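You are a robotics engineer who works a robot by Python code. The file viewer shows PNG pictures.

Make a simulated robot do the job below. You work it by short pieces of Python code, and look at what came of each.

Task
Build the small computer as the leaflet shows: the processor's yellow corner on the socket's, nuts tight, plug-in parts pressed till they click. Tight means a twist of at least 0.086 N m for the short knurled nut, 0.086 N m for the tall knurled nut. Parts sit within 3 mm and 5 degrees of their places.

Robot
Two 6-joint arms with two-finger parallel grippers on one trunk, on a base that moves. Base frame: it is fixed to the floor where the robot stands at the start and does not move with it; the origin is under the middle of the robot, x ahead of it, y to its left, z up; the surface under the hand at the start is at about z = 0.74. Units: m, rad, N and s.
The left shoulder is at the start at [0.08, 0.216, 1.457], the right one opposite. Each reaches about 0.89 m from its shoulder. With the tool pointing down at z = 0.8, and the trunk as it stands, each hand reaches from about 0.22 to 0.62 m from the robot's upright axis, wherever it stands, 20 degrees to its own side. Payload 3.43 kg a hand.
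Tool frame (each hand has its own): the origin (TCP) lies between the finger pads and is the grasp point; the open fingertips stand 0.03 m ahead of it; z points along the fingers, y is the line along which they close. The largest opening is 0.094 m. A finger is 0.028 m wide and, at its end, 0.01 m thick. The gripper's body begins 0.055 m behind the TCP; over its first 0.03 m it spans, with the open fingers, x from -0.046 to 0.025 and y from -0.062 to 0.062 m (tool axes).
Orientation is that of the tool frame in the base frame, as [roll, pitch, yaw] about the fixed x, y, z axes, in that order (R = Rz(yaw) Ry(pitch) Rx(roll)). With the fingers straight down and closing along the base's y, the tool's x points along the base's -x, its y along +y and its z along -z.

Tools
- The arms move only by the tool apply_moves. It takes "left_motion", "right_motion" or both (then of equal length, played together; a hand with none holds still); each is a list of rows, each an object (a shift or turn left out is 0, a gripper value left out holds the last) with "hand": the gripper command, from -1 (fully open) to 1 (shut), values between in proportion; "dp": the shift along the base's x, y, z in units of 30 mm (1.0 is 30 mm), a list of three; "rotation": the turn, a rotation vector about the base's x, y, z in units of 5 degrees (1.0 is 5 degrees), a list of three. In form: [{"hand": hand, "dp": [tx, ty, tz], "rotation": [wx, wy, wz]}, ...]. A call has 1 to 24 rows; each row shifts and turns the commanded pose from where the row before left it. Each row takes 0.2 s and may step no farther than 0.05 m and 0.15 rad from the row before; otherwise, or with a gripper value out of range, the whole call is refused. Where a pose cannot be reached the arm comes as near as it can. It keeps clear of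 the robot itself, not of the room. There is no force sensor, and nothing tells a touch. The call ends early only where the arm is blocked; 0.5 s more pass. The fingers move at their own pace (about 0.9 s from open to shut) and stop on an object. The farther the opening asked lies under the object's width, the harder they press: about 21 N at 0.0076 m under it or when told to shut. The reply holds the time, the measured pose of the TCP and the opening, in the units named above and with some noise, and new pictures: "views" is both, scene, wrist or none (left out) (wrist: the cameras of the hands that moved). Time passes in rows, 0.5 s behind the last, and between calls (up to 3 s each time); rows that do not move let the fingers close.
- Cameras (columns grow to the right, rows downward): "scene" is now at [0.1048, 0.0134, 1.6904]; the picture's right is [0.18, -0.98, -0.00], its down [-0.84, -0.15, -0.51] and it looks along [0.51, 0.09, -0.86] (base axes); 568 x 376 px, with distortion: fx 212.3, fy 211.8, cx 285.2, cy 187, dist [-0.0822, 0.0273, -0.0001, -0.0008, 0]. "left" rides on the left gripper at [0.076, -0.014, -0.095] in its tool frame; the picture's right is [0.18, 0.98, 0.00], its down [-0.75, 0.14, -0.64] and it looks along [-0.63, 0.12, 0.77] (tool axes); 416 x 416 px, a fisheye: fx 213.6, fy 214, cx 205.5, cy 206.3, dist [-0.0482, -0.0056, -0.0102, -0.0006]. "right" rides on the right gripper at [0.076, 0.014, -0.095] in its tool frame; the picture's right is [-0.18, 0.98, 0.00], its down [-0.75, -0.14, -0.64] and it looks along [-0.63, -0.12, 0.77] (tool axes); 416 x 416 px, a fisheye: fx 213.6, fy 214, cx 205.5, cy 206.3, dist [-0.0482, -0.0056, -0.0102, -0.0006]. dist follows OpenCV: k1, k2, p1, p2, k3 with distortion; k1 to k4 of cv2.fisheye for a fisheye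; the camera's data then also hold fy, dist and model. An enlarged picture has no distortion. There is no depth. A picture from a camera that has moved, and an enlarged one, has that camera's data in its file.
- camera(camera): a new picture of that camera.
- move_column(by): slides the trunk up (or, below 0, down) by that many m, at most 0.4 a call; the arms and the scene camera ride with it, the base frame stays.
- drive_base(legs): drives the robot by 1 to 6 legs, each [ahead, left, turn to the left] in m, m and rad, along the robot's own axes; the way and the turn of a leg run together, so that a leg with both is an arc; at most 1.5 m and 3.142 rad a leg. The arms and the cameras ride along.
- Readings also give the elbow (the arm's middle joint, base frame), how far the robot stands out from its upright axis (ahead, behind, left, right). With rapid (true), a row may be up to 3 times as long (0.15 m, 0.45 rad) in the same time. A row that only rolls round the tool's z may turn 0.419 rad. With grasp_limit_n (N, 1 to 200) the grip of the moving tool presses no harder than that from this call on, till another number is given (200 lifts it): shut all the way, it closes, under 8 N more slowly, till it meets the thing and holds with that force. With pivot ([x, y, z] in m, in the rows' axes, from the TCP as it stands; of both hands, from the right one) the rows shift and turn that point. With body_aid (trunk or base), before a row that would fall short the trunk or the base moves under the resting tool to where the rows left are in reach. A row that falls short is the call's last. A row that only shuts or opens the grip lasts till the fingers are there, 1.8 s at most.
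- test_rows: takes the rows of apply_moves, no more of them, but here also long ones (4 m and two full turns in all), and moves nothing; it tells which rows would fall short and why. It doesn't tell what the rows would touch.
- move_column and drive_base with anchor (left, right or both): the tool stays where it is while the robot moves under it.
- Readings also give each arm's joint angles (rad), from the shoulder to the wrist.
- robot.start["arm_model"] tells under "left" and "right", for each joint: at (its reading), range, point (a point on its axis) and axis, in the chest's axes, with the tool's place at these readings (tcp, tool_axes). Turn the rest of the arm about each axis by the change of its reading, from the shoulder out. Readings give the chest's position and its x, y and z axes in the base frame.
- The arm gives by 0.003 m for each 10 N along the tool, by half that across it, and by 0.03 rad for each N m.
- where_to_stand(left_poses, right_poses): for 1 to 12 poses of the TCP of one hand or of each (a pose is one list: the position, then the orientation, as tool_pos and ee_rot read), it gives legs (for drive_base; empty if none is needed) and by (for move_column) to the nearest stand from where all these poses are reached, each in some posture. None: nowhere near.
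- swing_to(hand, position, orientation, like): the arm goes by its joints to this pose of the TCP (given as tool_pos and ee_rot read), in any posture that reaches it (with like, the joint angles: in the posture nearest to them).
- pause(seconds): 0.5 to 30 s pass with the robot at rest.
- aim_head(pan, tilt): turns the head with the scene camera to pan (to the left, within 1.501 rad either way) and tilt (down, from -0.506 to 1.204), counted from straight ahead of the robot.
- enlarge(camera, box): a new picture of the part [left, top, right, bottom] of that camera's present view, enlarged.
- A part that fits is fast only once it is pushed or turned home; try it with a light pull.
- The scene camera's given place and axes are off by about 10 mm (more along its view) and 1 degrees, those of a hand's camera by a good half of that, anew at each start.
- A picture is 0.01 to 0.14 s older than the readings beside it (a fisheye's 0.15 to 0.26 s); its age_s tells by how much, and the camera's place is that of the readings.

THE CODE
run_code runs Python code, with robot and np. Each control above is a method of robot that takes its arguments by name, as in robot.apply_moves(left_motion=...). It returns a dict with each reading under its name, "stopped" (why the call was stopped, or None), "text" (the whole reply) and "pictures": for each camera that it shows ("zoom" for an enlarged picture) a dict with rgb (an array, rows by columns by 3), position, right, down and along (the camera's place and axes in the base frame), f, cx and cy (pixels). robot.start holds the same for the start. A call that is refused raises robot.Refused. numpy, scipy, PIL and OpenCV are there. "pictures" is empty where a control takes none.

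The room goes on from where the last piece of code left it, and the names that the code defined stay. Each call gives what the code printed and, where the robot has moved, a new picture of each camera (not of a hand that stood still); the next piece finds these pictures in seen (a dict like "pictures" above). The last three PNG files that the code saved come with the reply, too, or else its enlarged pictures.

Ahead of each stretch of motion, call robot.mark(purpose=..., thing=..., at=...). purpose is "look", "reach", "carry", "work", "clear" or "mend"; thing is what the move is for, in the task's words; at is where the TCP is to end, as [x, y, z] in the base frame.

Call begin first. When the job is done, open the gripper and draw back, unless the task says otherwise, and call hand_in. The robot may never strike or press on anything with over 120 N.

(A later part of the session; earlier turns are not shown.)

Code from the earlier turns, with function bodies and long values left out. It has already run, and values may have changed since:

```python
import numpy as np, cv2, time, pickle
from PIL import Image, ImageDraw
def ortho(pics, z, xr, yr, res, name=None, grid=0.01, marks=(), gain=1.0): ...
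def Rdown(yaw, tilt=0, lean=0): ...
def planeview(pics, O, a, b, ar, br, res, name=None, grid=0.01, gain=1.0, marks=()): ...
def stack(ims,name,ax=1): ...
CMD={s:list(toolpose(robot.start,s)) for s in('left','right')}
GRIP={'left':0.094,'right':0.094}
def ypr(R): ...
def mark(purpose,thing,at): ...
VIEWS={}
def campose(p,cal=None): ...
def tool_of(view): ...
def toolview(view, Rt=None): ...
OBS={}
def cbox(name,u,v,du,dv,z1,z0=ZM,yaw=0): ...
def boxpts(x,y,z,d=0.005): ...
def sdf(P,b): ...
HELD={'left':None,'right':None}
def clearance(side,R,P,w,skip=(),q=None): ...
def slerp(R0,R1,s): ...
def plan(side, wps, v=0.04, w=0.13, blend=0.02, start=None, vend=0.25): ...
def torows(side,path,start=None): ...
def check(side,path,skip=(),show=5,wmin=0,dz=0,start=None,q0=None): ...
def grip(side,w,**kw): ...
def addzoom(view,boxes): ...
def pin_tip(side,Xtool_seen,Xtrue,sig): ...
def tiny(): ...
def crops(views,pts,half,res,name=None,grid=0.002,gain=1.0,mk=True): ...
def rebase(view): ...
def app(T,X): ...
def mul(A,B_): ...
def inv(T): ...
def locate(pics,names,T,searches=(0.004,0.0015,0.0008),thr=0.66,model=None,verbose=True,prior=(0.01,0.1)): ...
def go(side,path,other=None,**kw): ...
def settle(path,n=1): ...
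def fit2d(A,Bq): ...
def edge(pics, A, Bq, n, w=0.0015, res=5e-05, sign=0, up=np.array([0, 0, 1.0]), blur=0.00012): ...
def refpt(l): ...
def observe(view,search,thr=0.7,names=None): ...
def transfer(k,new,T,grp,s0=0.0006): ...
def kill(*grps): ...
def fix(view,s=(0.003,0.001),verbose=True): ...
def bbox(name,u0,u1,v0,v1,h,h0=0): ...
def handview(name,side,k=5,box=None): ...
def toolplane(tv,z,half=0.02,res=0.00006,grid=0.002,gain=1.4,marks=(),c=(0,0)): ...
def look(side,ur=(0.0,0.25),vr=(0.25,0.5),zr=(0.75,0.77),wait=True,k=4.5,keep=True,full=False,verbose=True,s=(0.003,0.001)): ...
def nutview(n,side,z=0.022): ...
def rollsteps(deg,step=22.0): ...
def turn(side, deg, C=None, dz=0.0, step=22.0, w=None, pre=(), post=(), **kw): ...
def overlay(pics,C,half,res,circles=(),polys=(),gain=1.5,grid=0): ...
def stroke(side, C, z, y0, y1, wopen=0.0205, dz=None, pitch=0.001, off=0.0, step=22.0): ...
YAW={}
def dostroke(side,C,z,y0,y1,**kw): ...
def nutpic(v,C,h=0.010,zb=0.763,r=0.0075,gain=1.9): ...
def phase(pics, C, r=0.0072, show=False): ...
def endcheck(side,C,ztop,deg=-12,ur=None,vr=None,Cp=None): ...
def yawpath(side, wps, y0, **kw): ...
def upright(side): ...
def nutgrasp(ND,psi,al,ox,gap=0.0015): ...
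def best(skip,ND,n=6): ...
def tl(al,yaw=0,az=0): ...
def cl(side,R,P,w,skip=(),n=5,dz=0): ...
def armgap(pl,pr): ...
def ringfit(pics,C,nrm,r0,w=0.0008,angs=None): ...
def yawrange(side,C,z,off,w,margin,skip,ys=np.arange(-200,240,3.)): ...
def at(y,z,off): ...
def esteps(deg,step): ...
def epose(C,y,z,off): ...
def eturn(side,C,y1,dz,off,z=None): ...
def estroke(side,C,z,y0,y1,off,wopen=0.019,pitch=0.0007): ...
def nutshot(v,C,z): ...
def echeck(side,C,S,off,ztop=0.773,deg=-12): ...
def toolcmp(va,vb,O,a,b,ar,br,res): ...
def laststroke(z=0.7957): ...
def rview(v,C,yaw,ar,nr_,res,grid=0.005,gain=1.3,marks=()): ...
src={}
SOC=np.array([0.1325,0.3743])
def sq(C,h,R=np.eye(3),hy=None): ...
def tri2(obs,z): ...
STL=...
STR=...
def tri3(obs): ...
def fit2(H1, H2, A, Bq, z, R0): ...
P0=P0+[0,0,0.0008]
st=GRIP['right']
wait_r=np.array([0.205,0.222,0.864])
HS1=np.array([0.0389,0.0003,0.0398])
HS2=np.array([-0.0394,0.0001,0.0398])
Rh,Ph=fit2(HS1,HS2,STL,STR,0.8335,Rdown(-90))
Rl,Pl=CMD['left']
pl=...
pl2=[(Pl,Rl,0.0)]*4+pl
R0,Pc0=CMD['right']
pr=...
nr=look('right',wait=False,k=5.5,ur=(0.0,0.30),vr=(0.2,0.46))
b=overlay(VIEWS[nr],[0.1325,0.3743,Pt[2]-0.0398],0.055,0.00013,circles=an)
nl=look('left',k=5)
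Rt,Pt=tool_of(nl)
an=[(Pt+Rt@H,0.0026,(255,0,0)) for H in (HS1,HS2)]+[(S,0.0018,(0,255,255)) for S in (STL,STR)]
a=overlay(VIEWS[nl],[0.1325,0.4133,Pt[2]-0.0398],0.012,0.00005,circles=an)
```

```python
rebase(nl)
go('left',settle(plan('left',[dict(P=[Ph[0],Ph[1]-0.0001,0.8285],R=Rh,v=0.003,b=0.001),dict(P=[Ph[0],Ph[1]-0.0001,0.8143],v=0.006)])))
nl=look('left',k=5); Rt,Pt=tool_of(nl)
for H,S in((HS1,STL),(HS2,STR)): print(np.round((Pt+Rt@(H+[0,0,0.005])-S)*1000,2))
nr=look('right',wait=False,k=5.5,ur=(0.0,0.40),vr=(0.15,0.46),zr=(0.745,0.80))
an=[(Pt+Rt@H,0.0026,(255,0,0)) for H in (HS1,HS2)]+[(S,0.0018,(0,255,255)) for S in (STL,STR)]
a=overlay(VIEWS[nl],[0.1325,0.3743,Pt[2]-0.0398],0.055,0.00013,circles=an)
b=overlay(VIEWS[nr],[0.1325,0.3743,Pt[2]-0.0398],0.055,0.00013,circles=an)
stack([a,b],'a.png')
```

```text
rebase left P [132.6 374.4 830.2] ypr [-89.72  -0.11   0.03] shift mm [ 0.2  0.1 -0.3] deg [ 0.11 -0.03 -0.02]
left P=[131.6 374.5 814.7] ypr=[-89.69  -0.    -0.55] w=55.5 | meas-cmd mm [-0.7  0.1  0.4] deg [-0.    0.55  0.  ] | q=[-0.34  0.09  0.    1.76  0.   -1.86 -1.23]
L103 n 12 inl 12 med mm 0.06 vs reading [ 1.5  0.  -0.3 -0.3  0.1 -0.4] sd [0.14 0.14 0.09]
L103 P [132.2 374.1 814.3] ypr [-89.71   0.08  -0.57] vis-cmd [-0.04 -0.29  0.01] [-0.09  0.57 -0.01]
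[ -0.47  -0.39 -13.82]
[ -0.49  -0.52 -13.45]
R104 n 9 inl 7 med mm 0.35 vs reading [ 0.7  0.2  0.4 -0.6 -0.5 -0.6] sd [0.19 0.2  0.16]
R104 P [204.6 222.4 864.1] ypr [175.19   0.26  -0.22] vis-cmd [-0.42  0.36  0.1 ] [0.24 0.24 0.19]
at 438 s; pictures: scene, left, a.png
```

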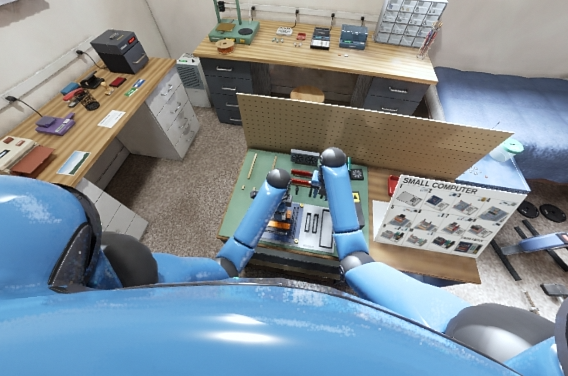

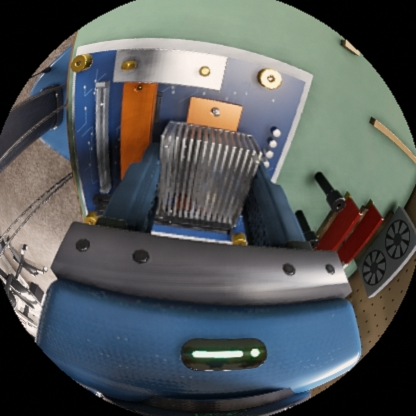

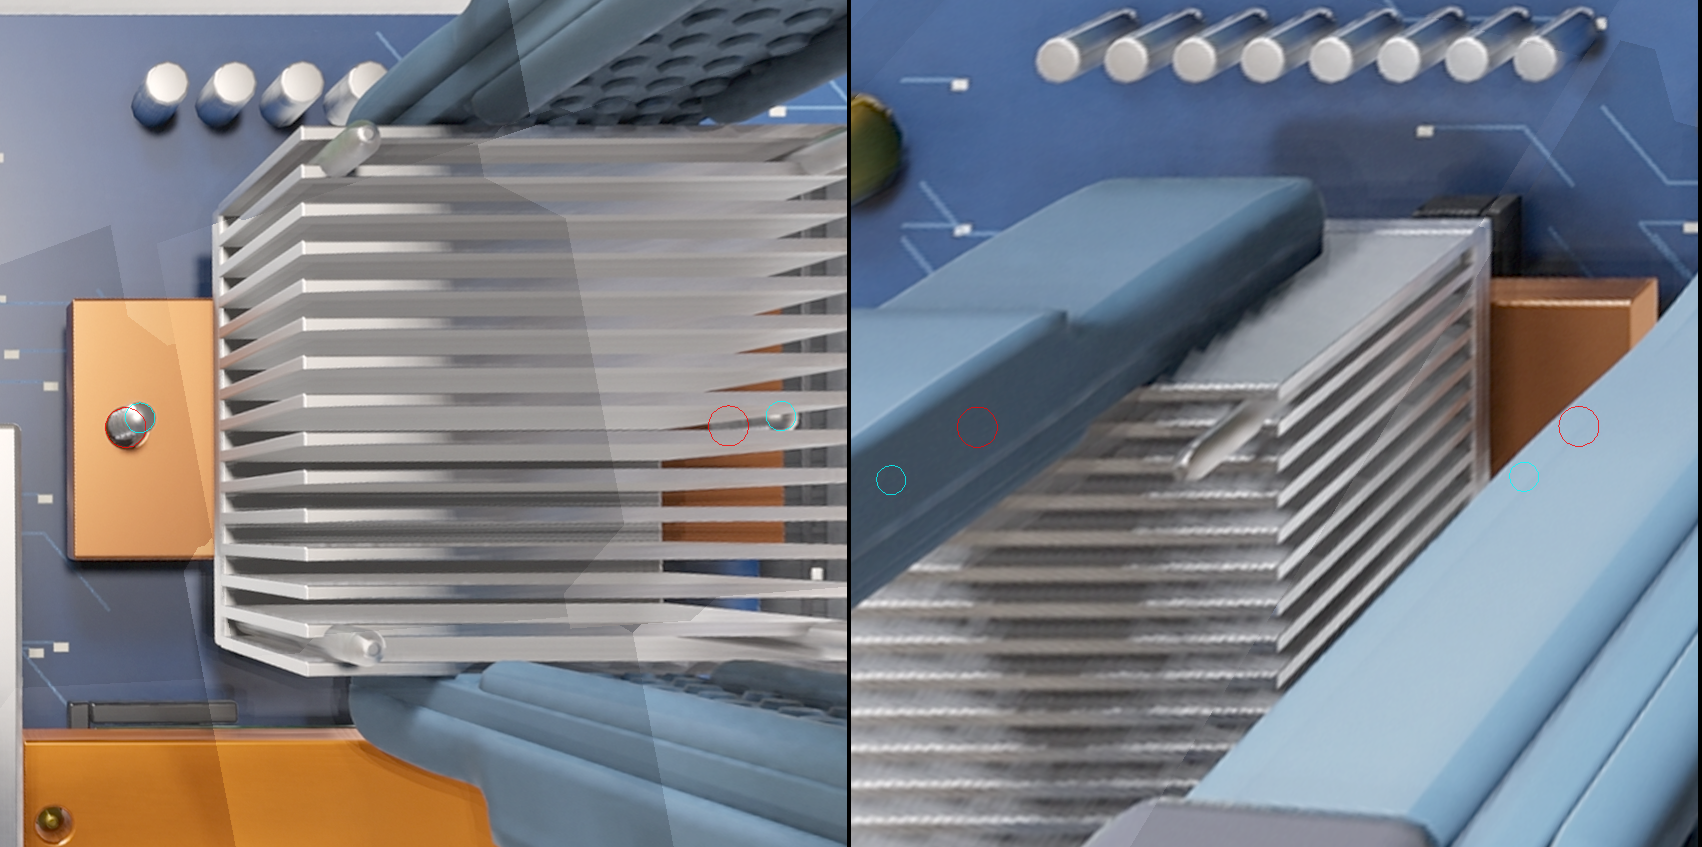

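```python
nl2=look('left',wait=False,k=6,ur=(0.1,0.40),vr=(0.25,0.46),zr=(0.745,0.80))
nr2=look('right',wait=False,k=6,ur=(0.15,0.40),vr=(0.15,0.42),zr=(0.745,0.82))
vs=[nr2,nl2,'L33','R51','R98']
pts=[np.array([0.247,0.369,0.793]),np.array([0.247,0.320,0.793])]
rows=crops(vs,pts,0.012,0.00007)
# side view of nut R from the right camera
t=campose(VIEWS[nr2][0])[1]
def sideview(v,C,hr,zr,res=0.00007,gain=1.8,grid=0.002):
    t=campose(VIEWS[v][0])[1]; d=np.asarray(C)[:2]-t[:2]; d/=np.linalg.norm(d)
    return planeview(VIEWS[v],[C[0],C[1],0],[0,0,1],[d[1],-d[0],0],(zr[1],zr[0]),(-hr,hr),res,grid=grid,gain=gain)
s1=sideview(nr2,pts[0],0.015,(0.738,0.805)); s2=sideview(nl2,pts[1],0.015,(0.738,0.805))
a=np.concatenate(rows[:4],0)
stack([a,s1,s2],'a.png')
```

```text
L105 n 6 inl 6 med mm 0.12 vs reading [ 1.5 -0.  -0.3 -0.4 -0.1  0.3] sd [0.15 0.16 0.16]
L105 P [132.3 374.1 814.3] ypr [-89.67   0.09  -0.55] vis-cmd [ 0.05 -0.33 -0.04] [-0.09  0.55  0.03]
R106 n 9 inl 7 med mm 0.35 vs reading [ 0.7  0.2  0.4 -0.6 -0.6 -0.7] sd [0.19 0.2  0.17]
R106 P [204.6 222.4 864. ] ypr [175.18   0.25  -0.22] vis-cmd [-0.37  0.37  0.04] [0.24 0.23 0.18]
at 438 s; pictures: a.png
```

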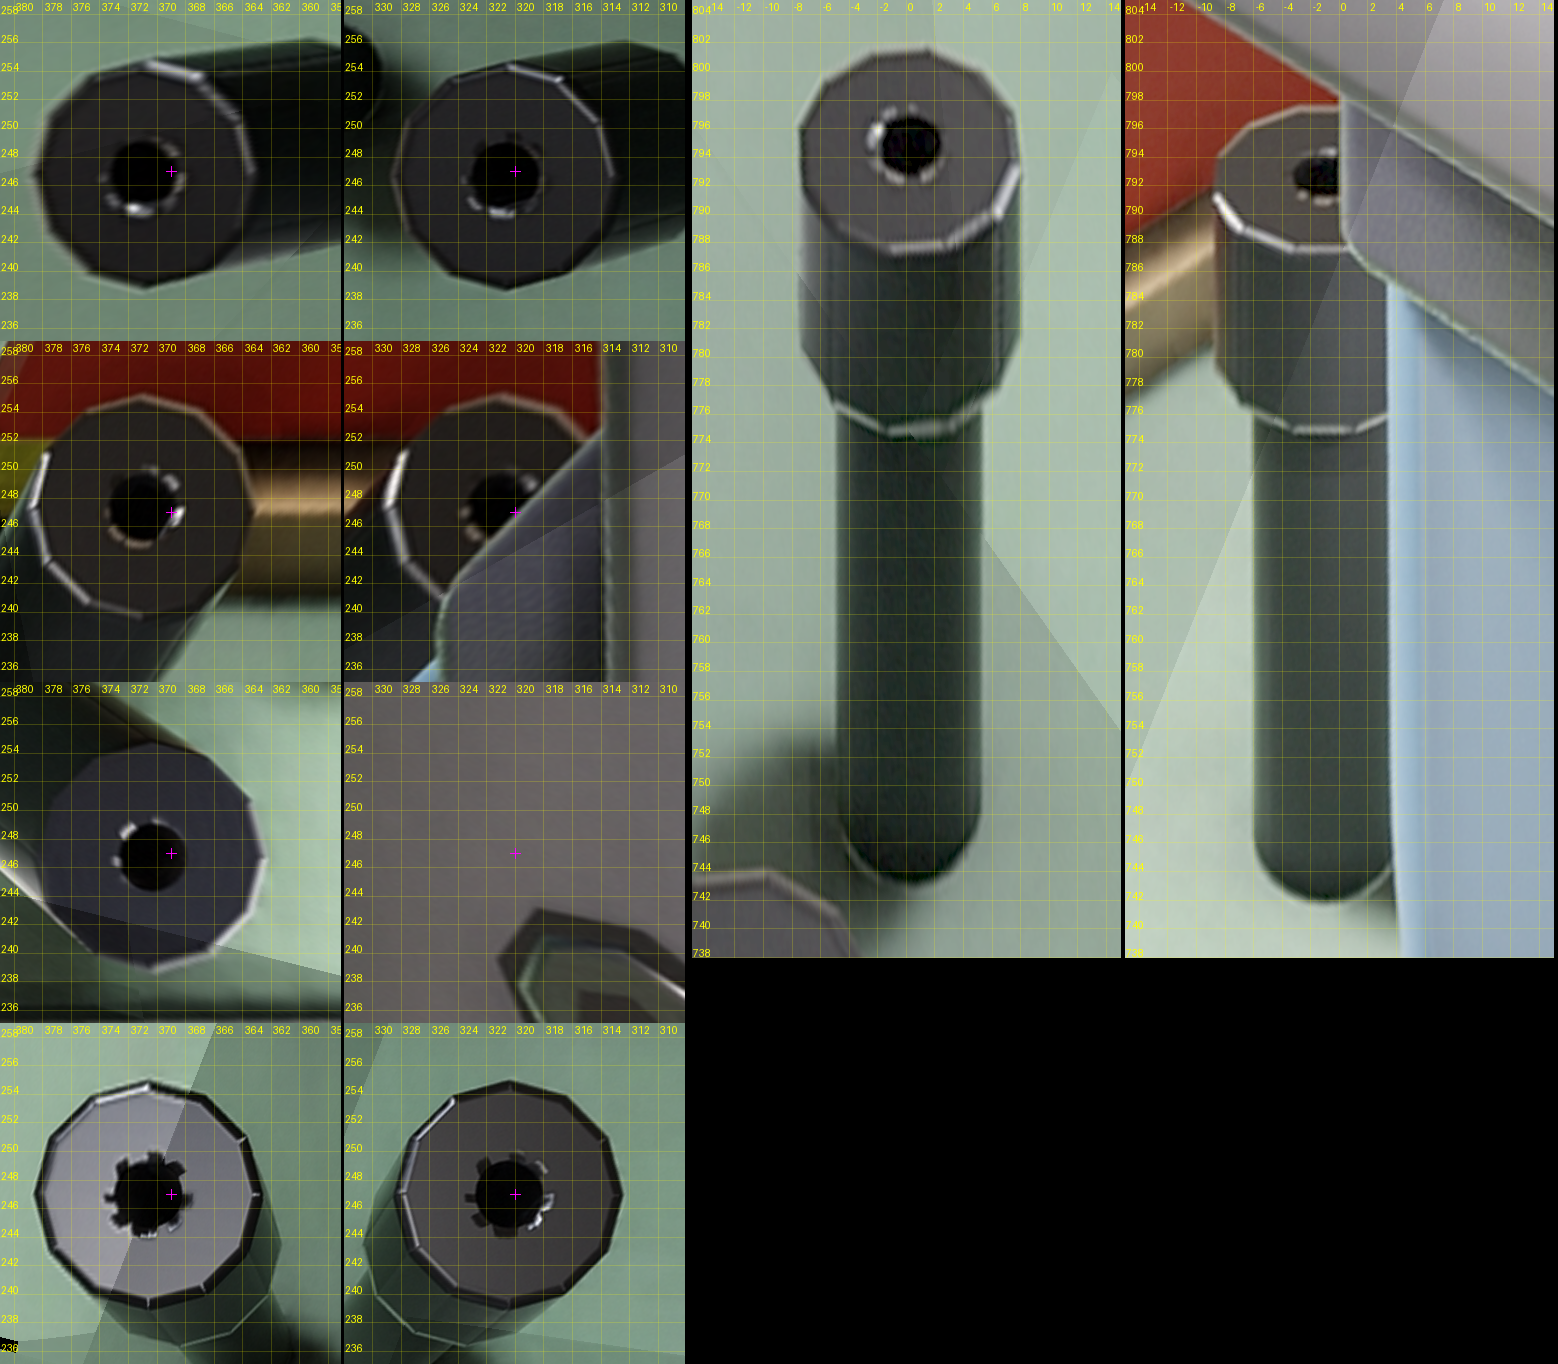

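```python
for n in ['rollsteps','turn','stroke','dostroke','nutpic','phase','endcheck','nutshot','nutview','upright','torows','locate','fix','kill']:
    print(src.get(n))
tiny()
```

```text
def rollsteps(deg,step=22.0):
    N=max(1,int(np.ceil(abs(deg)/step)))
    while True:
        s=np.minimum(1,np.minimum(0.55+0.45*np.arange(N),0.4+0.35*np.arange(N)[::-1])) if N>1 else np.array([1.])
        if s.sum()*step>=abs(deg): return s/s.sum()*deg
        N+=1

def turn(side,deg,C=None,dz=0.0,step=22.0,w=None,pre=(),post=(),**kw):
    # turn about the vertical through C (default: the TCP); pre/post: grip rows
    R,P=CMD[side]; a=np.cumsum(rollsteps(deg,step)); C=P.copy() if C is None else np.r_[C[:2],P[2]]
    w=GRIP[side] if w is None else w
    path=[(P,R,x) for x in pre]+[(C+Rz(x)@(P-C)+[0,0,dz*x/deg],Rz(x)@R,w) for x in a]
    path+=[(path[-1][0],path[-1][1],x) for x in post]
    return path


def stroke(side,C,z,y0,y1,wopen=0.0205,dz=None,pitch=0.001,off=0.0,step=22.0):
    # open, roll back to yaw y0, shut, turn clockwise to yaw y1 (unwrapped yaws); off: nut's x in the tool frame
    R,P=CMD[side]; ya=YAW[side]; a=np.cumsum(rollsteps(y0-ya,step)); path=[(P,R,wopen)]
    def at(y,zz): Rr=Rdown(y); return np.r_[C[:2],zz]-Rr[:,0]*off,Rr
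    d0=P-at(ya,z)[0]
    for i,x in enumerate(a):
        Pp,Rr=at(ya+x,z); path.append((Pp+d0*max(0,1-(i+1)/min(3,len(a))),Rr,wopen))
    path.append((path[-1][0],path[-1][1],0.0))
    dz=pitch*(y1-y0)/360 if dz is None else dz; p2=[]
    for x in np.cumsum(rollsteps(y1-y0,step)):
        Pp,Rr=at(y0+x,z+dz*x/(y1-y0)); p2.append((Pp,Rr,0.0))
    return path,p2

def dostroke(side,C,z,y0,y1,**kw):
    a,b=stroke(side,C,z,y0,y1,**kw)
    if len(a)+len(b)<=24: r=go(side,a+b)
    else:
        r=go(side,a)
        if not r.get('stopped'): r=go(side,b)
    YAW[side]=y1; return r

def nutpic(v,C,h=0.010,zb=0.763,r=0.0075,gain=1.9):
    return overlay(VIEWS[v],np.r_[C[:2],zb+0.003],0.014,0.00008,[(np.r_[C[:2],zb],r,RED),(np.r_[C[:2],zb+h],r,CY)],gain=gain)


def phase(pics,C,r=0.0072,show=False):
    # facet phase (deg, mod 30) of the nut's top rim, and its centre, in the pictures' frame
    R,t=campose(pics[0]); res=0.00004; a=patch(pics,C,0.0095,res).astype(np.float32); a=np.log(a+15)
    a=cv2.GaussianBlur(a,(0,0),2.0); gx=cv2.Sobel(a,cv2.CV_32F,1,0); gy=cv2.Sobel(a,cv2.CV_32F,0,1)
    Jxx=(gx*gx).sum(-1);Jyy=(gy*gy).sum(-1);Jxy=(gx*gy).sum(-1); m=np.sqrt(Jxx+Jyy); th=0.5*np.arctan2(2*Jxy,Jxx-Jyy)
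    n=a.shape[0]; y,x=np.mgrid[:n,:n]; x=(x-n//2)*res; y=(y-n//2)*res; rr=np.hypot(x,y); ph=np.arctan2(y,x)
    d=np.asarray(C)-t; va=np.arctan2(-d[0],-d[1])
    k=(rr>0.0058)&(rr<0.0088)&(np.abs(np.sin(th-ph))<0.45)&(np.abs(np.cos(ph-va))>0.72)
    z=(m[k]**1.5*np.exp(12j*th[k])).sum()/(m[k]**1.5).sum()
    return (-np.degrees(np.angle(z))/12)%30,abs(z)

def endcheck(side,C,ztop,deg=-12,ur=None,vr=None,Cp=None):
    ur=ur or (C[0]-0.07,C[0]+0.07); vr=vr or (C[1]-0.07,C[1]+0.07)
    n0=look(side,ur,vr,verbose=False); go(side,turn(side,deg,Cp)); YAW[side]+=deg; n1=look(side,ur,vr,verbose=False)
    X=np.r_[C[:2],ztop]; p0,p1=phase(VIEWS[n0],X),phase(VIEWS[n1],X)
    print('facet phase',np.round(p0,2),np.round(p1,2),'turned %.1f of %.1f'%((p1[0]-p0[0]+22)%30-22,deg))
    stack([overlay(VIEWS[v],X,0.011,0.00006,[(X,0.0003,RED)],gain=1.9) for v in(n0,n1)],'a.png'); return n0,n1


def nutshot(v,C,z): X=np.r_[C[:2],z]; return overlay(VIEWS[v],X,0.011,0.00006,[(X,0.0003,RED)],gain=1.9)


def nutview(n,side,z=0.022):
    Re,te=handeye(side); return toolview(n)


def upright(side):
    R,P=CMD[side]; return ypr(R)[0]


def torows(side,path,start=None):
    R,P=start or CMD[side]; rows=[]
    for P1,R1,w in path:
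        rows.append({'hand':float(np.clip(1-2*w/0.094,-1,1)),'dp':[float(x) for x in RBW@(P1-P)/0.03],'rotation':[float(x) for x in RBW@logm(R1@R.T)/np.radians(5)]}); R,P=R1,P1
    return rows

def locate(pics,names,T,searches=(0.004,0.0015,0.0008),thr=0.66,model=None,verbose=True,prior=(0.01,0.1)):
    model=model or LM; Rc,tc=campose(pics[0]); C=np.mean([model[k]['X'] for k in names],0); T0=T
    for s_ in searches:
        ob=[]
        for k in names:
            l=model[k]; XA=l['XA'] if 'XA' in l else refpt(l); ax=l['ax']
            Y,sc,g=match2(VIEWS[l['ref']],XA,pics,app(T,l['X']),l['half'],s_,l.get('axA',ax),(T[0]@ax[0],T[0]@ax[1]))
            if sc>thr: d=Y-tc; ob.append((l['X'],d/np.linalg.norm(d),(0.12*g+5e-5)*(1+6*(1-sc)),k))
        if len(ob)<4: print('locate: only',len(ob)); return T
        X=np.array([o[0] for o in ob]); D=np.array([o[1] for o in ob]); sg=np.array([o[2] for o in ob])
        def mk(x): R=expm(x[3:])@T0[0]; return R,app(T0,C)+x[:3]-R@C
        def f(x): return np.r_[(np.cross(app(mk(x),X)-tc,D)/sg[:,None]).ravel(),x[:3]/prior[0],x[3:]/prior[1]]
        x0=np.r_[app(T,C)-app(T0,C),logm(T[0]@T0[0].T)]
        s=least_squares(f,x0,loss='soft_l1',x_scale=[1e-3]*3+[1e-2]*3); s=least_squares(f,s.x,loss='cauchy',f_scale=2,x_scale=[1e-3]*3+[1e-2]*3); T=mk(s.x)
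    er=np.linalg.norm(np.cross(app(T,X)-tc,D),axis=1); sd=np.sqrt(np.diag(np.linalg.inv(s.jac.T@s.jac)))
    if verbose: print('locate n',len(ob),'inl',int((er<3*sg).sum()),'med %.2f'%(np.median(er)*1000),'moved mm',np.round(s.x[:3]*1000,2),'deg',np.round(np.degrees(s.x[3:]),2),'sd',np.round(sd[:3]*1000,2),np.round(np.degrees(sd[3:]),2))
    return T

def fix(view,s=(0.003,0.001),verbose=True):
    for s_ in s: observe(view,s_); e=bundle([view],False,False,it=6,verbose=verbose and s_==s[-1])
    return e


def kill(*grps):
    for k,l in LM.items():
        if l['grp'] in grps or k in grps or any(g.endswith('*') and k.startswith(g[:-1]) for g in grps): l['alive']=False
at 438 s; pictures: t.png
```

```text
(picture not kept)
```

```python
HELD['left']=None
cbox('hs',SOC[0],SOC[1],0.0555,0.0555,0.8044); cbox('hstab',SOC[0],SOC[1],0.034,0.0925,0.775)
for i,(a,b) in enumerate([(1,1),(1,-1),(-1,1),(-1,-1)]): cbox('hp%d'%i,SOC[0]+a*0.0245,SOC[1]+b*0.0245,0.0034,0.0034,0.8115)
TL=np.array([0.2470,0.3705]); TR=np.array([0.2470,0.3204]); ZT=0.7933
cbox('tallL',*TL,0.016,0.016,ZT); cbox('tallR',*TR,0.016,0.016,ZT)
Rl,Pl=CMD['left']; st=GRIP['left']; GRIP['left']=0.068
parkL=np.array([0.215,0.625,0.850])
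pl=settle(plan('left',[dict(P=Pl+[0,0.002,0.028],v=0.02,b=0.012),dict(P=[0.140,0.47,0.843],b=0.03),dict(P=parkL,R=Rdown(-40),w=0.030)]))
check('left',pl,show=6); GRIP['left']=st
gz=ZT+0.0222
pr=settle(yawpath('right',[dict(P=[TR[0]-0.004,TR[1]-0.012,0.862],y=193,w=0.028,b=0.015),dict(P=[*TR,0.845],y=195,b=0.008),dict(P=[*TR,gz],y=195,v=0.014)],175,w=0.14))
check('right',pr,show=6)
pr2=[(CMD['right'][1],CMD['right'][0],GRIP['right'])]*5+pr
armgap(pl,pr2); print(len(pl),len(pr2))
sweep=[(np.array([*STL[:2],0.848]),Rdown(y),0.024) for y in range(205,-130,-20)]
armgap([pl[-1]],sweep)
for S in (STR,STL):
    sw=[(np.array([*S[:2],0.8437]),Rdown(y),0.022) for y in range(205,-131,-15)]
    check('right',sw,start=(sw[0][1],sw[0][0]),q0=[-0.6,0.3,0,1.6,0,-1.9,-2.9],show=4)
tiny()
```

```text
rows 13 unreached [] q end [ 0.27  0.31  0.    1.56 -0.   -1.88 -0.97] min q4 1.56 min q6 -1.94
 clear: ['f-/hp2 5.0@2', 'f+/hs 5.9@0', 'f-/hs 6.2@1', 'f+/hp0 8.4@2', 'f-/hp3 12.0@0', 'f+/hp1 12.1@0']
rows 8 unreached [] q end [-0.49  0.54  0.    1.1   0.   -1.64 -2.92] min q4 1.10 min q6 -1.90
 clear: ['f-/tallR 4.3@5', 'f+/tallR 4.3@5', 'f-/tallL 15.3@5', 'f+/antL 16.3@2', 'f-/antL 19.3@1', 'f+/antR 20.8@1']
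arm gap 55 mm at row 0
13 13
arm gap 31 mm at row 13
rows 23 unreached [] q end [-0.64  0.28  0.    1.6   0.   -1.88  2.82] min q4 1.60 min q6 -1.88
 clear: ['f+/hp1 2.4@16', 'f-/hp1 2.4@4', 'f+/hp3 2.5@8', 'f-/hp3 2.5@20']
rows 23 unreached [] q end [-0.76  0.42  0.    1.38  0.   -1.8   2.95] min q4 1.38 min q6 -1.80
 clear: ['f+/hp2 2.4@4', 'f-/hp2 2.4@16', 'f-/hp0 2.5@12', 'f+/hp0 2.6@20']
at 438 s; pictures: t.png
```

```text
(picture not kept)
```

```python
mark('clear','heat sink',parkL)
go('left',[(Pl-[0,0,0.0004],Rl,0.0),(Pl-[0,0,0.0004],Rl,0.068)])
mark('reach','tall knurled nut',[*TR,gz])
go('left',pl,other=pr2); YAW['right']=195
nr=look('right',ur=(0.10,0.36),vr=(0.2,0.46),zr=(0.745,0.80),k=5)
Rt,Pt=tool_of(nr)
a=overlay(VIEWS[nr],[*TR,ZT],0.022,0.00007,circles=[([*TR,ZT],0.008,(255,0,0)),([*Pt[:2],ZT],0.001,(0,255,255))],gain=1.8)
nl=look('left',wait=False,k=5.5)
b=ortho(VIEWS[nl],0.775,(0.05,0.19),(0.32,0.46),0.0002,gain=1.3)
stack([a,b],'a.png')
```

```text
left P=[130.5 372.5 812.2] ypr=[-89.75   0.17  -0.38] w=67.7 | meas-cmd mm [-1.8 -1.9 -1.7] deg [-0.17  0.38 -0.05] | q=[-0.34  0.08  0.    1.76  0.01 -1.85 -1.23]
left P=[212.8 623.1 850.5] ypr=[-40.02   0.4   -0.44] w=35.1 | meas-cmd mm [-2.2 -1.9  0.5] deg [-0.59 -0.03 -0.02] | q=[ 0.27  0.31  0.    1.57  0.01 -1.89 -0.97]
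right P=[245.3 320.2 816.5] ypr=[-164.81    0.11   -0.15] w=28.3 | meas-cmd mm [-1.7 -0.2  1. ] deg [0.11 0.15 0.19] | q=[-0.48  0.54  0.    1.1   0.   -1.65 -2.92]
R107 n 6 inl 6 med mm 0.26 vs reading [ 0.5  1.7 -0.4  0.9 -0.8 -1.3] sd [0.21 0.21 0.21]
R107 P [247.  321.5 815.9] ypr [-164.92    0.16   -0.14] vis-cmd [-0.01  1.1   0.39] [0.1  0.19 0.08]
L108 n 4 inl 4 med mm 0.13 vs reading [ 1.4  0.6 -0.4  0.1 -0.4  1.4] sd [0.28 0.34 0.34]
L108 P [214.4 624.  849.8] ypr [-39.83   0.4   -0.39] vis-cmd [-0.64 -1.03 -0.23] [-0.56 -0.06  0.17]
at 442 s; pictures: scene, right, left, a.png
```

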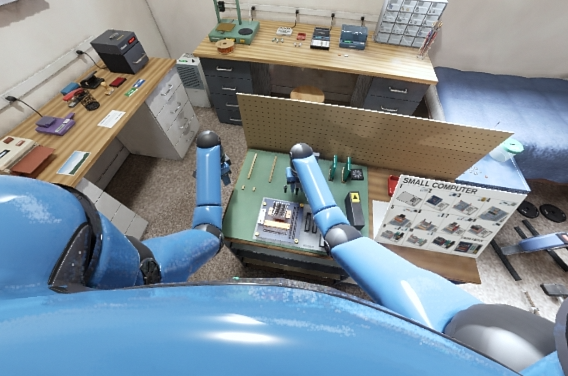

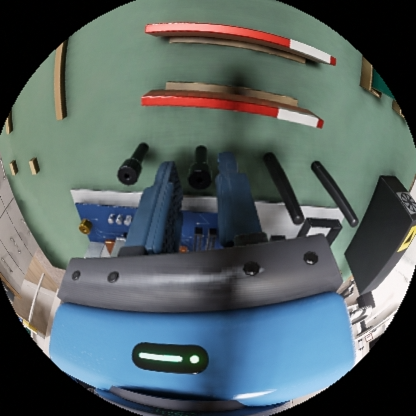

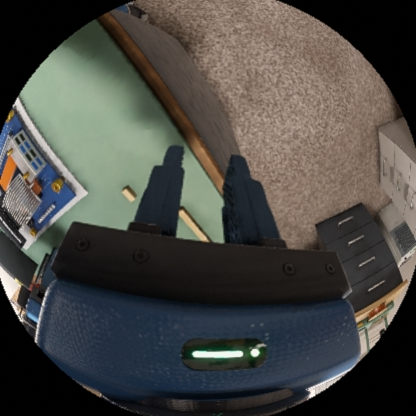

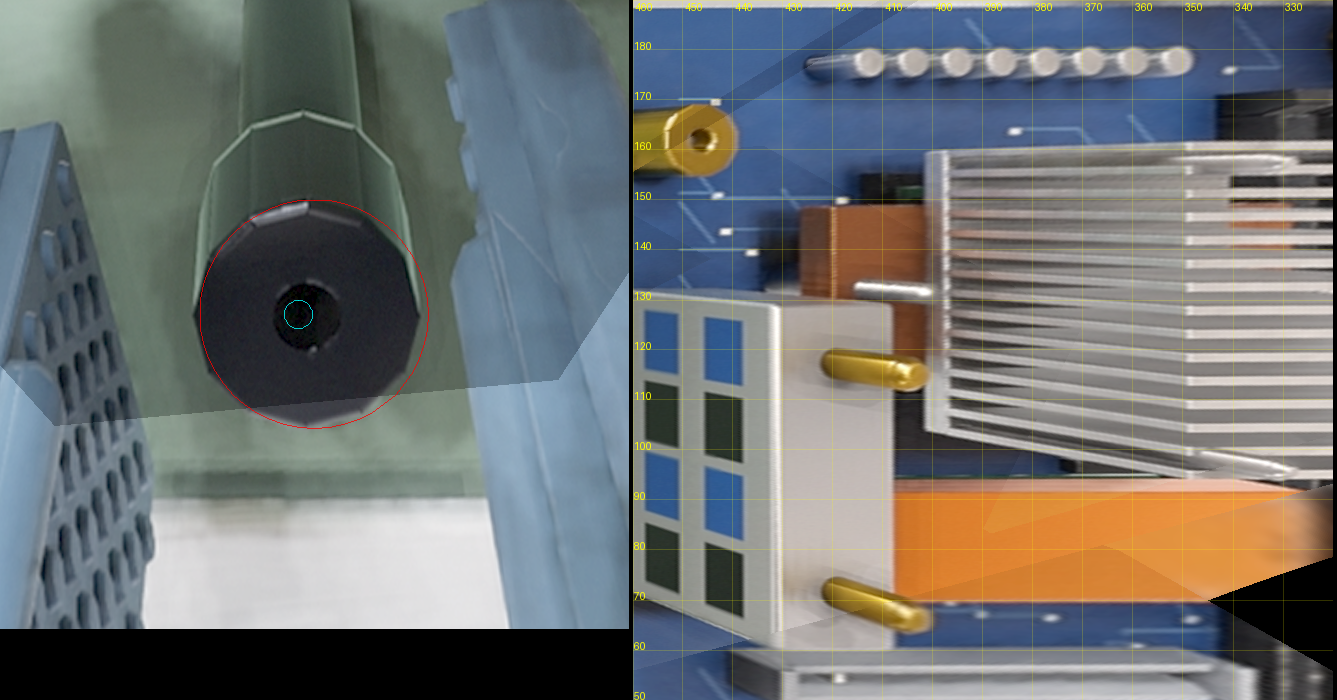

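```python
kill('tallR')
Rr,Pr=CMD['right']; Pr2=Pr+[0,-0.0006,0]
go('right',[(Pr2,Rr,0.022),(Pr2,Rr,0.0)])
nr=look('right',ur=(0.10,0.36),vr=(0.2,0.46),zr=(0.745,0.80),k=5)
def nutinhand(view,zt,L=0.0465,gain=1.9,c=(0,0)):
    tv=toolview(view); ims=[]
    for z,r in((zt,0.008),(zt+L,0.005)):
        a=Image.fromarray(toolplane(tv,z,0.011,0.00004,gain=gain)); d=ImageDraw.Draw(a); n=a.width/2; rr=r/0.00004; x0=n-c[1]/0.00004; y0=n+c[0]/0.00004
        d.ellipse([x0-rr,y0-rr,x0+rr,y0+rr],outline=(255,0,0)); ims.append(np.array(a))
    return ims
Rt,Pt=tool_of(nr); zt=Pt[2]-ZT; print(zt)
stack(nutinhand(nr,zt),'a.png')
```

```text
right P=[246.4 319.6 817.3] ypr=[-164.81    0.11   -0.15] w=14.4 | meas-cmd mm [-0.6 -0.2  1.8] deg [0.11 0.15 0.19] | q=[-0.48  0.54  0.    1.11  0.   -1.65 -2.92]
R109 n 5 inl 5 med mm 0.17 vs reading [ 0.   1.3 -0.9  0.4 -0.9 -1. ] sd [0.21 0.21 0.21]
R109 P [246.8 320.7 815.9] ypr [-164.92    0.16   -0.17] vis-cmd [-0.2   0.91  0.41] [0.13 0.2  0.08]
0.022611679181493205
at 444 s; pictures: scene, right, a.png
```

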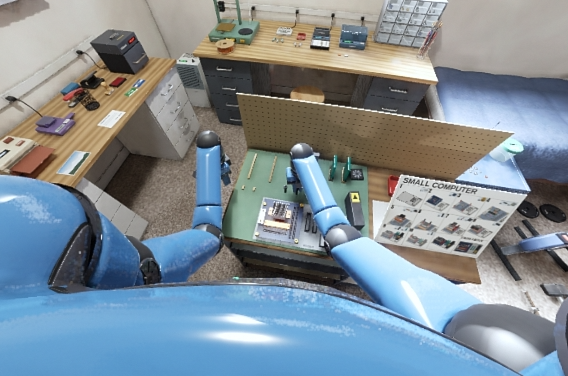

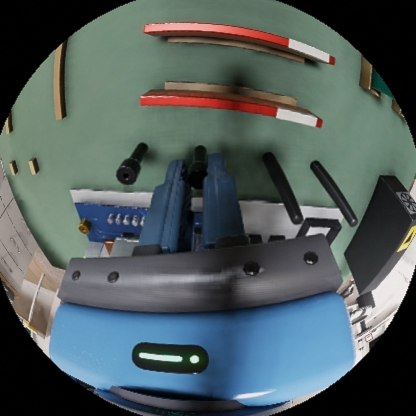

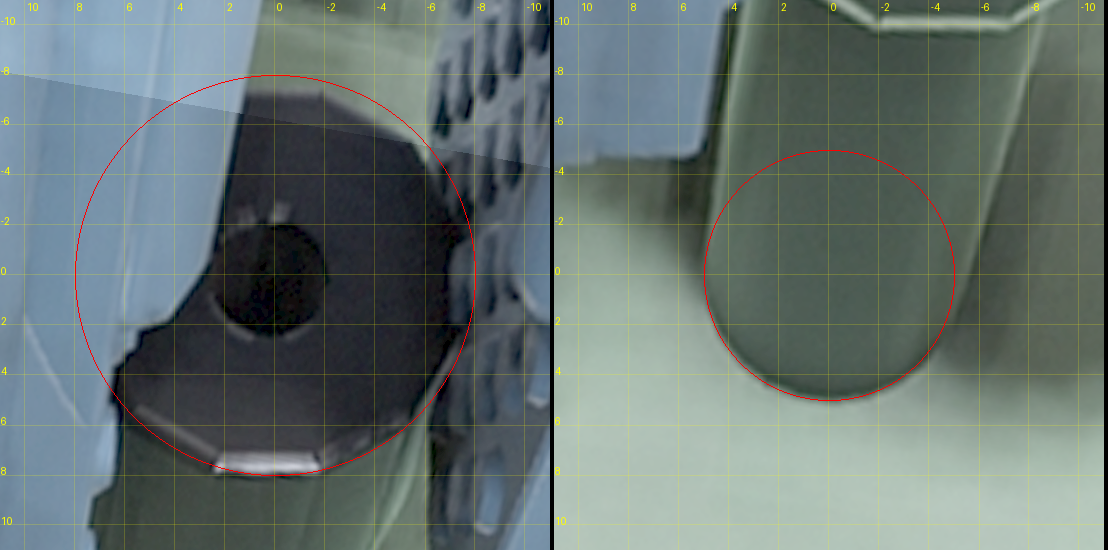

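```python
rebase(nr); OBS.pop('tallR')
def nutpts(zt): return np.vstack([boxpts((-0.0072,0.0072),(-0.0072,0.0072),(zt,zt+0.013),0.004),boxpts((-0.0045,0.0045),(-0.0045,0.0045),(zt+0.013,zt+0.0465),0.003)])
HELD['right']=nutpts(0.0226); NB=np.array([0,0,0.0691])
R0,P0=CMD['right']; hv=np.array([STR[0],STR[1],0.8572])
pr=settle(yawpath('right',[dict(P=P0+[0,0,0.015],y=195,v=0.015,b=0.008),dict(P=[0.235,0.321,0.862],y=197,b=0.02),dict(P=[0.145,0.328,0.862],y=204,b=0.012),dict(P=hv,y=205,v=0.008)],195,v=0.032))
m=check('right',pr,show=6,wmin=0.0144,skip=('table',))
if m>0.002:
    mark('carry','tall knurled nut',hv)
    go('right',pr); YAW['right']=205
    nr=look('right',k=5); Rt,Pt=tool_of(nr); print((Pt+Rt@NB-STR)*1000)
    ims=nutinhand(nr,0.0226)
    ims.append(overlay(VIEWS[nr],STR,0.011,0.00004,circles=[(STR,0.0018,(0,255,255)),(Pt+Rt@NB,0.005,(255,0,0))]))
    stack(ims,'a.png')
```

```text
rebase right P [246.8 320.7 815.9] ypr [-164.92    0.16   -0.17] shift mm [-0.2  0.9  0.4] deg [0.13 0.2  0.08]
rows 10 unreached [] q end [-0.64  0.29  0.    1.63  0.   -1.92 -2.94] min q4 1.12 min q6 -1.92
 clear: ['held/hsR 3.1@8', 'held/hs 5.4@8', 'held/hstab 13.1@8', 'held/hp1 14.3@5', 'f-/hp3 16.3@8', 'held/slotL 18.1@8']
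right P=[131.  334.  857.6] ypr=[-155.18   -0.      0.21] w=14.3 | meas-cmd mm [-1.6 -1.2  0.4] deg [-0.19 -0.09 -0.18] | q=[-0.64  0.28  0.    1.64 -0.   -1.92 -2.94]
R110 n 13 inl 11 med mm 0.23 vs reading [ 1.1  1.   0.3 -0.9 -0.3 -0.1] sd [0.16 0.17 0.14]
R110 P [132.4 335.  857.3] ypr [-155.22    0.15    0.24] vis-cmd [-0.19 -0.16  0.11] [-0.28  0.03 -0.22]
[-0.2323 -0.4948  5.1934]
at 447 s; pictures: scene, right, a.png
```

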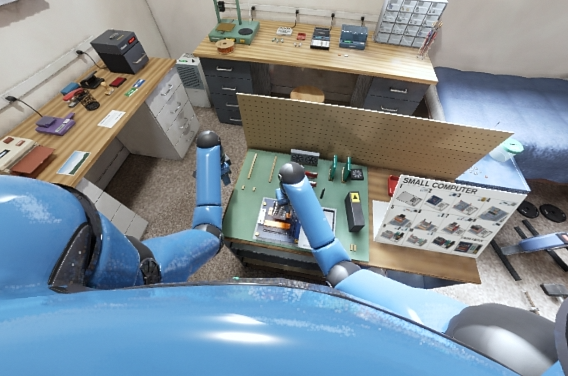

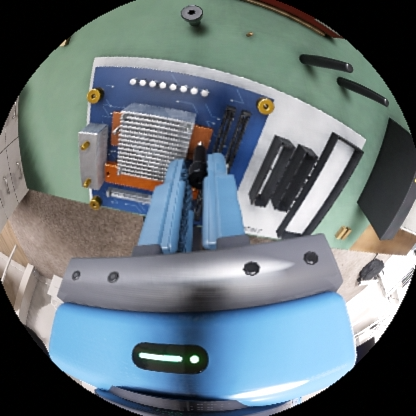

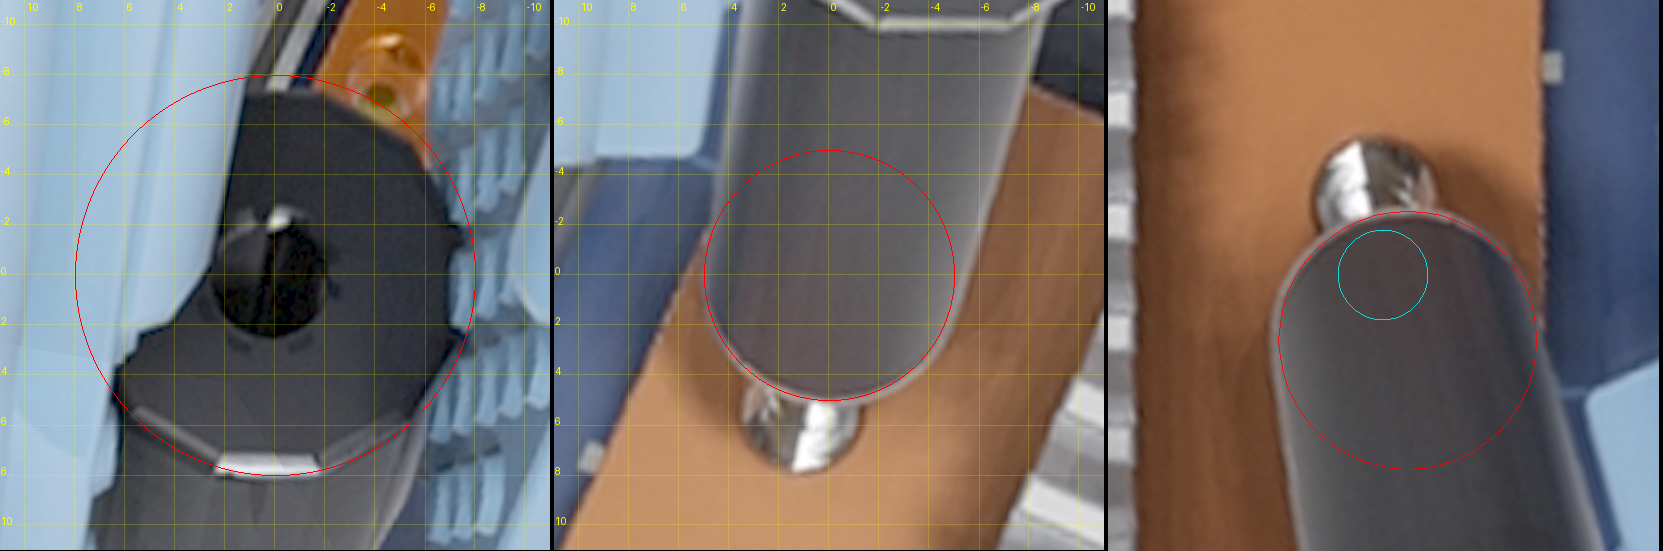

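```python
rebase(nr)
Rn=Rdown(205)
go('right',settle(plan('right',[dict(P=[STR[0],STR[1],0.8552],R=Rn,v=0.002,b=0.0007),dict(P=[STR[0],STR[1],0.8468],v=0.003)])))
nr=look('right',k=5); Rt,Pt=tool_of(nr); print((Pt+Rt@NB-STR)*1000, (Pt+Rt@NB)[2])
ims=nutinhand(nr,0.0226)
ims.append(overlay(VIEWS[nr],STR,0.011,0.00004,circles=[(STR,0.0018,(0,255,255)),(Pt+Rt@NB,0.005,(255,0,0))]))
stack(ims,'a.png')
```

```text
rebase right P [132.4 335.  857.3] ypr [-155.22    0.15    0.24] shift mm [-0.2 -0.2  0.1] deg [-0.28  0.03 -0.22]
right P=[132.9 334.3 846.3] ypr=[-154.72   -0.     -0.26] w=14.2 | meas-cmd mm [ 0.3 -0.8 -0.5] deg [0.24 0.11 0.28] | q=[-0.63  0.28  0.    1.61  0.   -1.89 -2.95]
R111 n 12 inl 10 med mm 0.21 vs reading [ 0.6  1.1 -0.1 -0.2  0.2  0.6] sd [0.17 0.17 0.15]
R111 P [132.6 335.1 847. ] ypr [-154.7     0.07   -0.3 ] vis-cmd [ 0.09 -0.    0.2 ] [0.24 0.19 0.3 ]
[-0.1413  0.2834 -5.1173] 0.7779038084527757
at 449 s; pictures: scene, right, a.png
```

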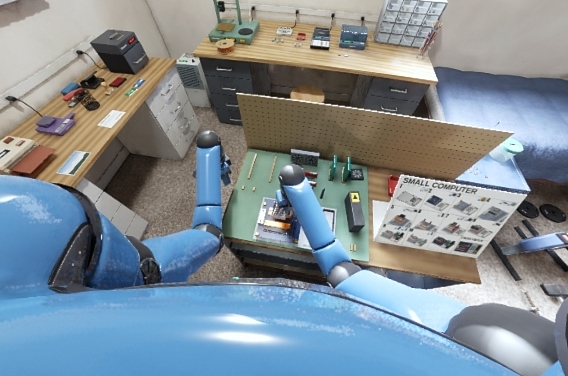

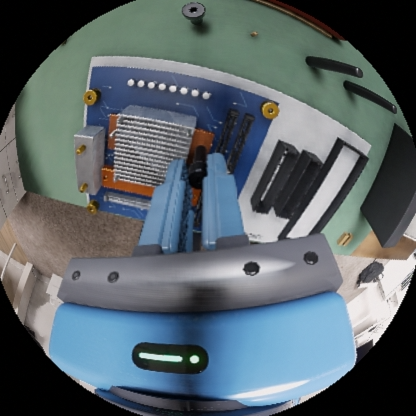

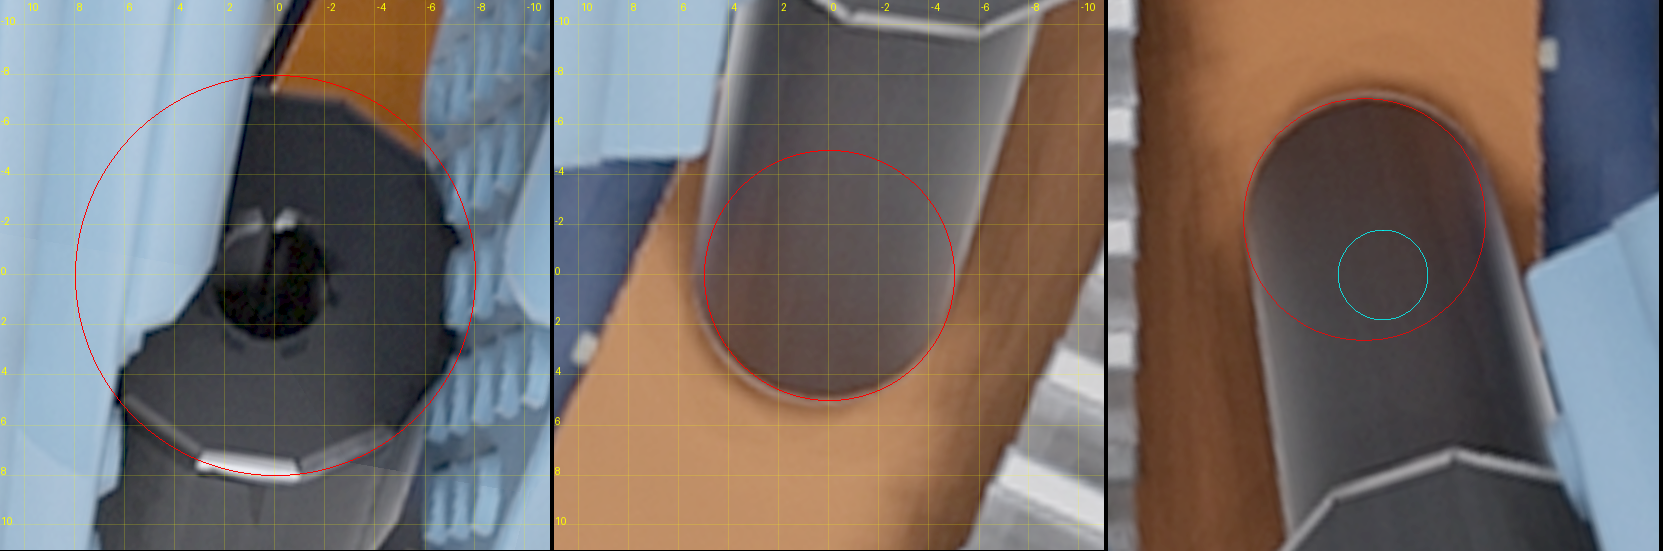

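```python
HELD['right']=None
mark('work','tall knurled nut',[STR[0],STR[1],0.844])
go('right',turn('right',-335,dz=-0.0009)); YAW['right']=-130
nr=look('right',k=5); Rt,Pt=tool_of(nr); print((Pt+Rt@NB-STR)*1000, (Pt+Rt@NB)[2])
ims=nutinhand(nr,0.0226)
stack(ims,'a.png')
```

```text
right P=[132.6 334.2 845.9] ypr=[-129.86   -0.29   -0.09] w=14.2 | meas-cmd mm [ 0. -1.  0.] deg [ 0.28 -0.11  0.14] | q=[-0.63  0.27  0.    1.61  0.   -1.88  2.9 ]
R112 n 14 inl 14 med mm 0.05 vs reading [0.5 1.3 0.6 0.3 0.2 0.8] sd [0.14 0.15 0.13]
R112 P [132.5 335.3 846.4] ypr [-130.04   -0.22   -0.21] vis-cmd [-0.07  0.16  0.51] [ 0.3   0.02 -0.04]
[-0.0975  0.5238 -5.7053] 0.7773157591664658
at 453 s; pictures: scene, right, a.png
```

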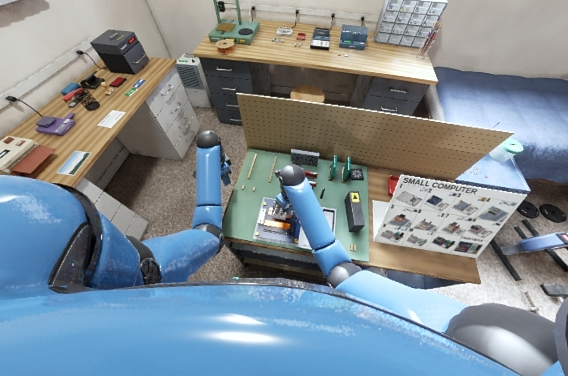

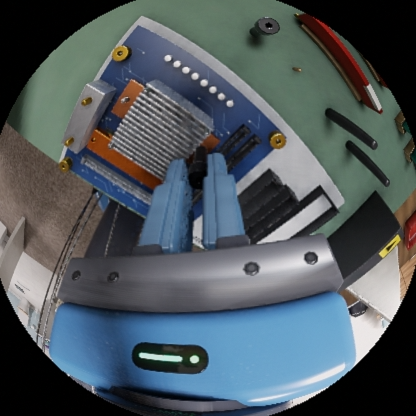

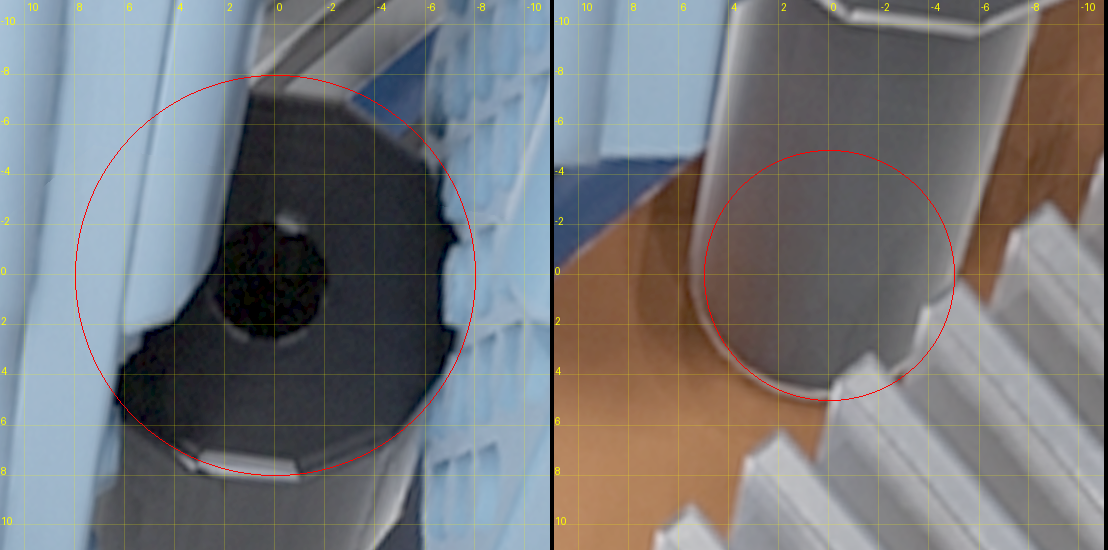

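```python
def nutz(view,C,zguess):
    # height of the nut top from where its bore appears
    ims=overlay(VIEWS[view],np.r_[C[:2],zguess],0.010,0.00005,circles=[(np.r_[C[:2],zguess],0.0022,(255,0,0)),(np.r_[C[:2],zguess],0.008,(255,0,0))],gain=1.9)
    return ims
CR=np.array([STR[0],STR[1]-0.0001]); z=0.8458; ims=[]
for y0,y1 in((194,-133),(197,-133),(197,-133)):
    r=dostroke('right',CR,z,y0,y1,wopen=0.0215,pitch=0.00075); z-=0.00065
    if r.get('stopped'): break
    nr=look('right',k=5,verbose=False); Rt,Pt=tool_of(nr)
    ims.append(np.concatenate(nutinhand(nr,0.0226),0))
stack(ims,'a.png')
```

```text
right P=[132.3 334.2 846. ] ypr=[-165.84   -0.17   -0.09] w=14.8 | meas-cmd mm [-0.3 -0.8  0.2] deg [ 0.13 -0.14  0.16] | q=[-0.64  0.27  0.    1.61  0.   -1.88 -2.75]
right P=[132.6 334.5 845.7] ypr=[-132.9    -0.29   -0.32] w=14.1 | meas-cmd mm [ 0.1 -0.6  0.6] deg [0.43 0.04 0.11] | q=[-0.63  0.27  0.    1.61  0.   -1.88  2.96]
R113 P [132.9 335.5 844.4] ypr [-133.03   -0.23   -0.28] vis-cmd [ 0.35  0.47 -0.76] [ 0.36  0.05 -0.03]
right P=[130.6 334.7 846.3] ypr=[-162.69   -0.34   -0.26] w=15.1 | meas-cmd mm [-2.  -0.3  1.2] deg [ 0.35 -0.25  0.31] | q=[-0.64  0.27  0.    1.62  0.   -1.88 -2.81]
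right P=[131.8 334.8 846.8] ypr=[-133.07   -0.17   -0.26] w=15.1 | meas-cmd mm [-0.8 -0.3  2.3] deg [ 0.31  0.08 -0.07] | q=[-0.63  0.27  0.    1.61  0.   -1.88  2.96]
R114 P [132.7 335.3 845.5] ypr [-132.89   -0.15   -0.19] vis-cmd [0.1  0.28 0.99] [0.24 0.03 0.11]
right P=[132.2 334.8 847. ] ypr=[-162.57   -0.23   -0.15] w=15.1 | meas-cmd mm [-0.4 -0.2  2.5] deg [ 0.21 -0.17  0.43] | q=[-0.63  0.27  0.    1.61  0.   -1.88 -2.81]
right P=[132.2 334.8 846.4] ypr=[-132.95   -0.23   -0.38] w=15.0 | meas-cmd mm [-0.4 -0.2  2.6] deg [0.43 0.12 0.05] | q=[-0.63  0.27  0.    1.61  0.01 -1.88  2.96]
R115 P [132.9 335.5 845.1] ypr [-133.09   -0.19   -0.42] vis-cmd [0.36 0.47 1.24] [ 0.43  0.18 -0.09]
at 482 s; pictures: scene, right, a.png
```

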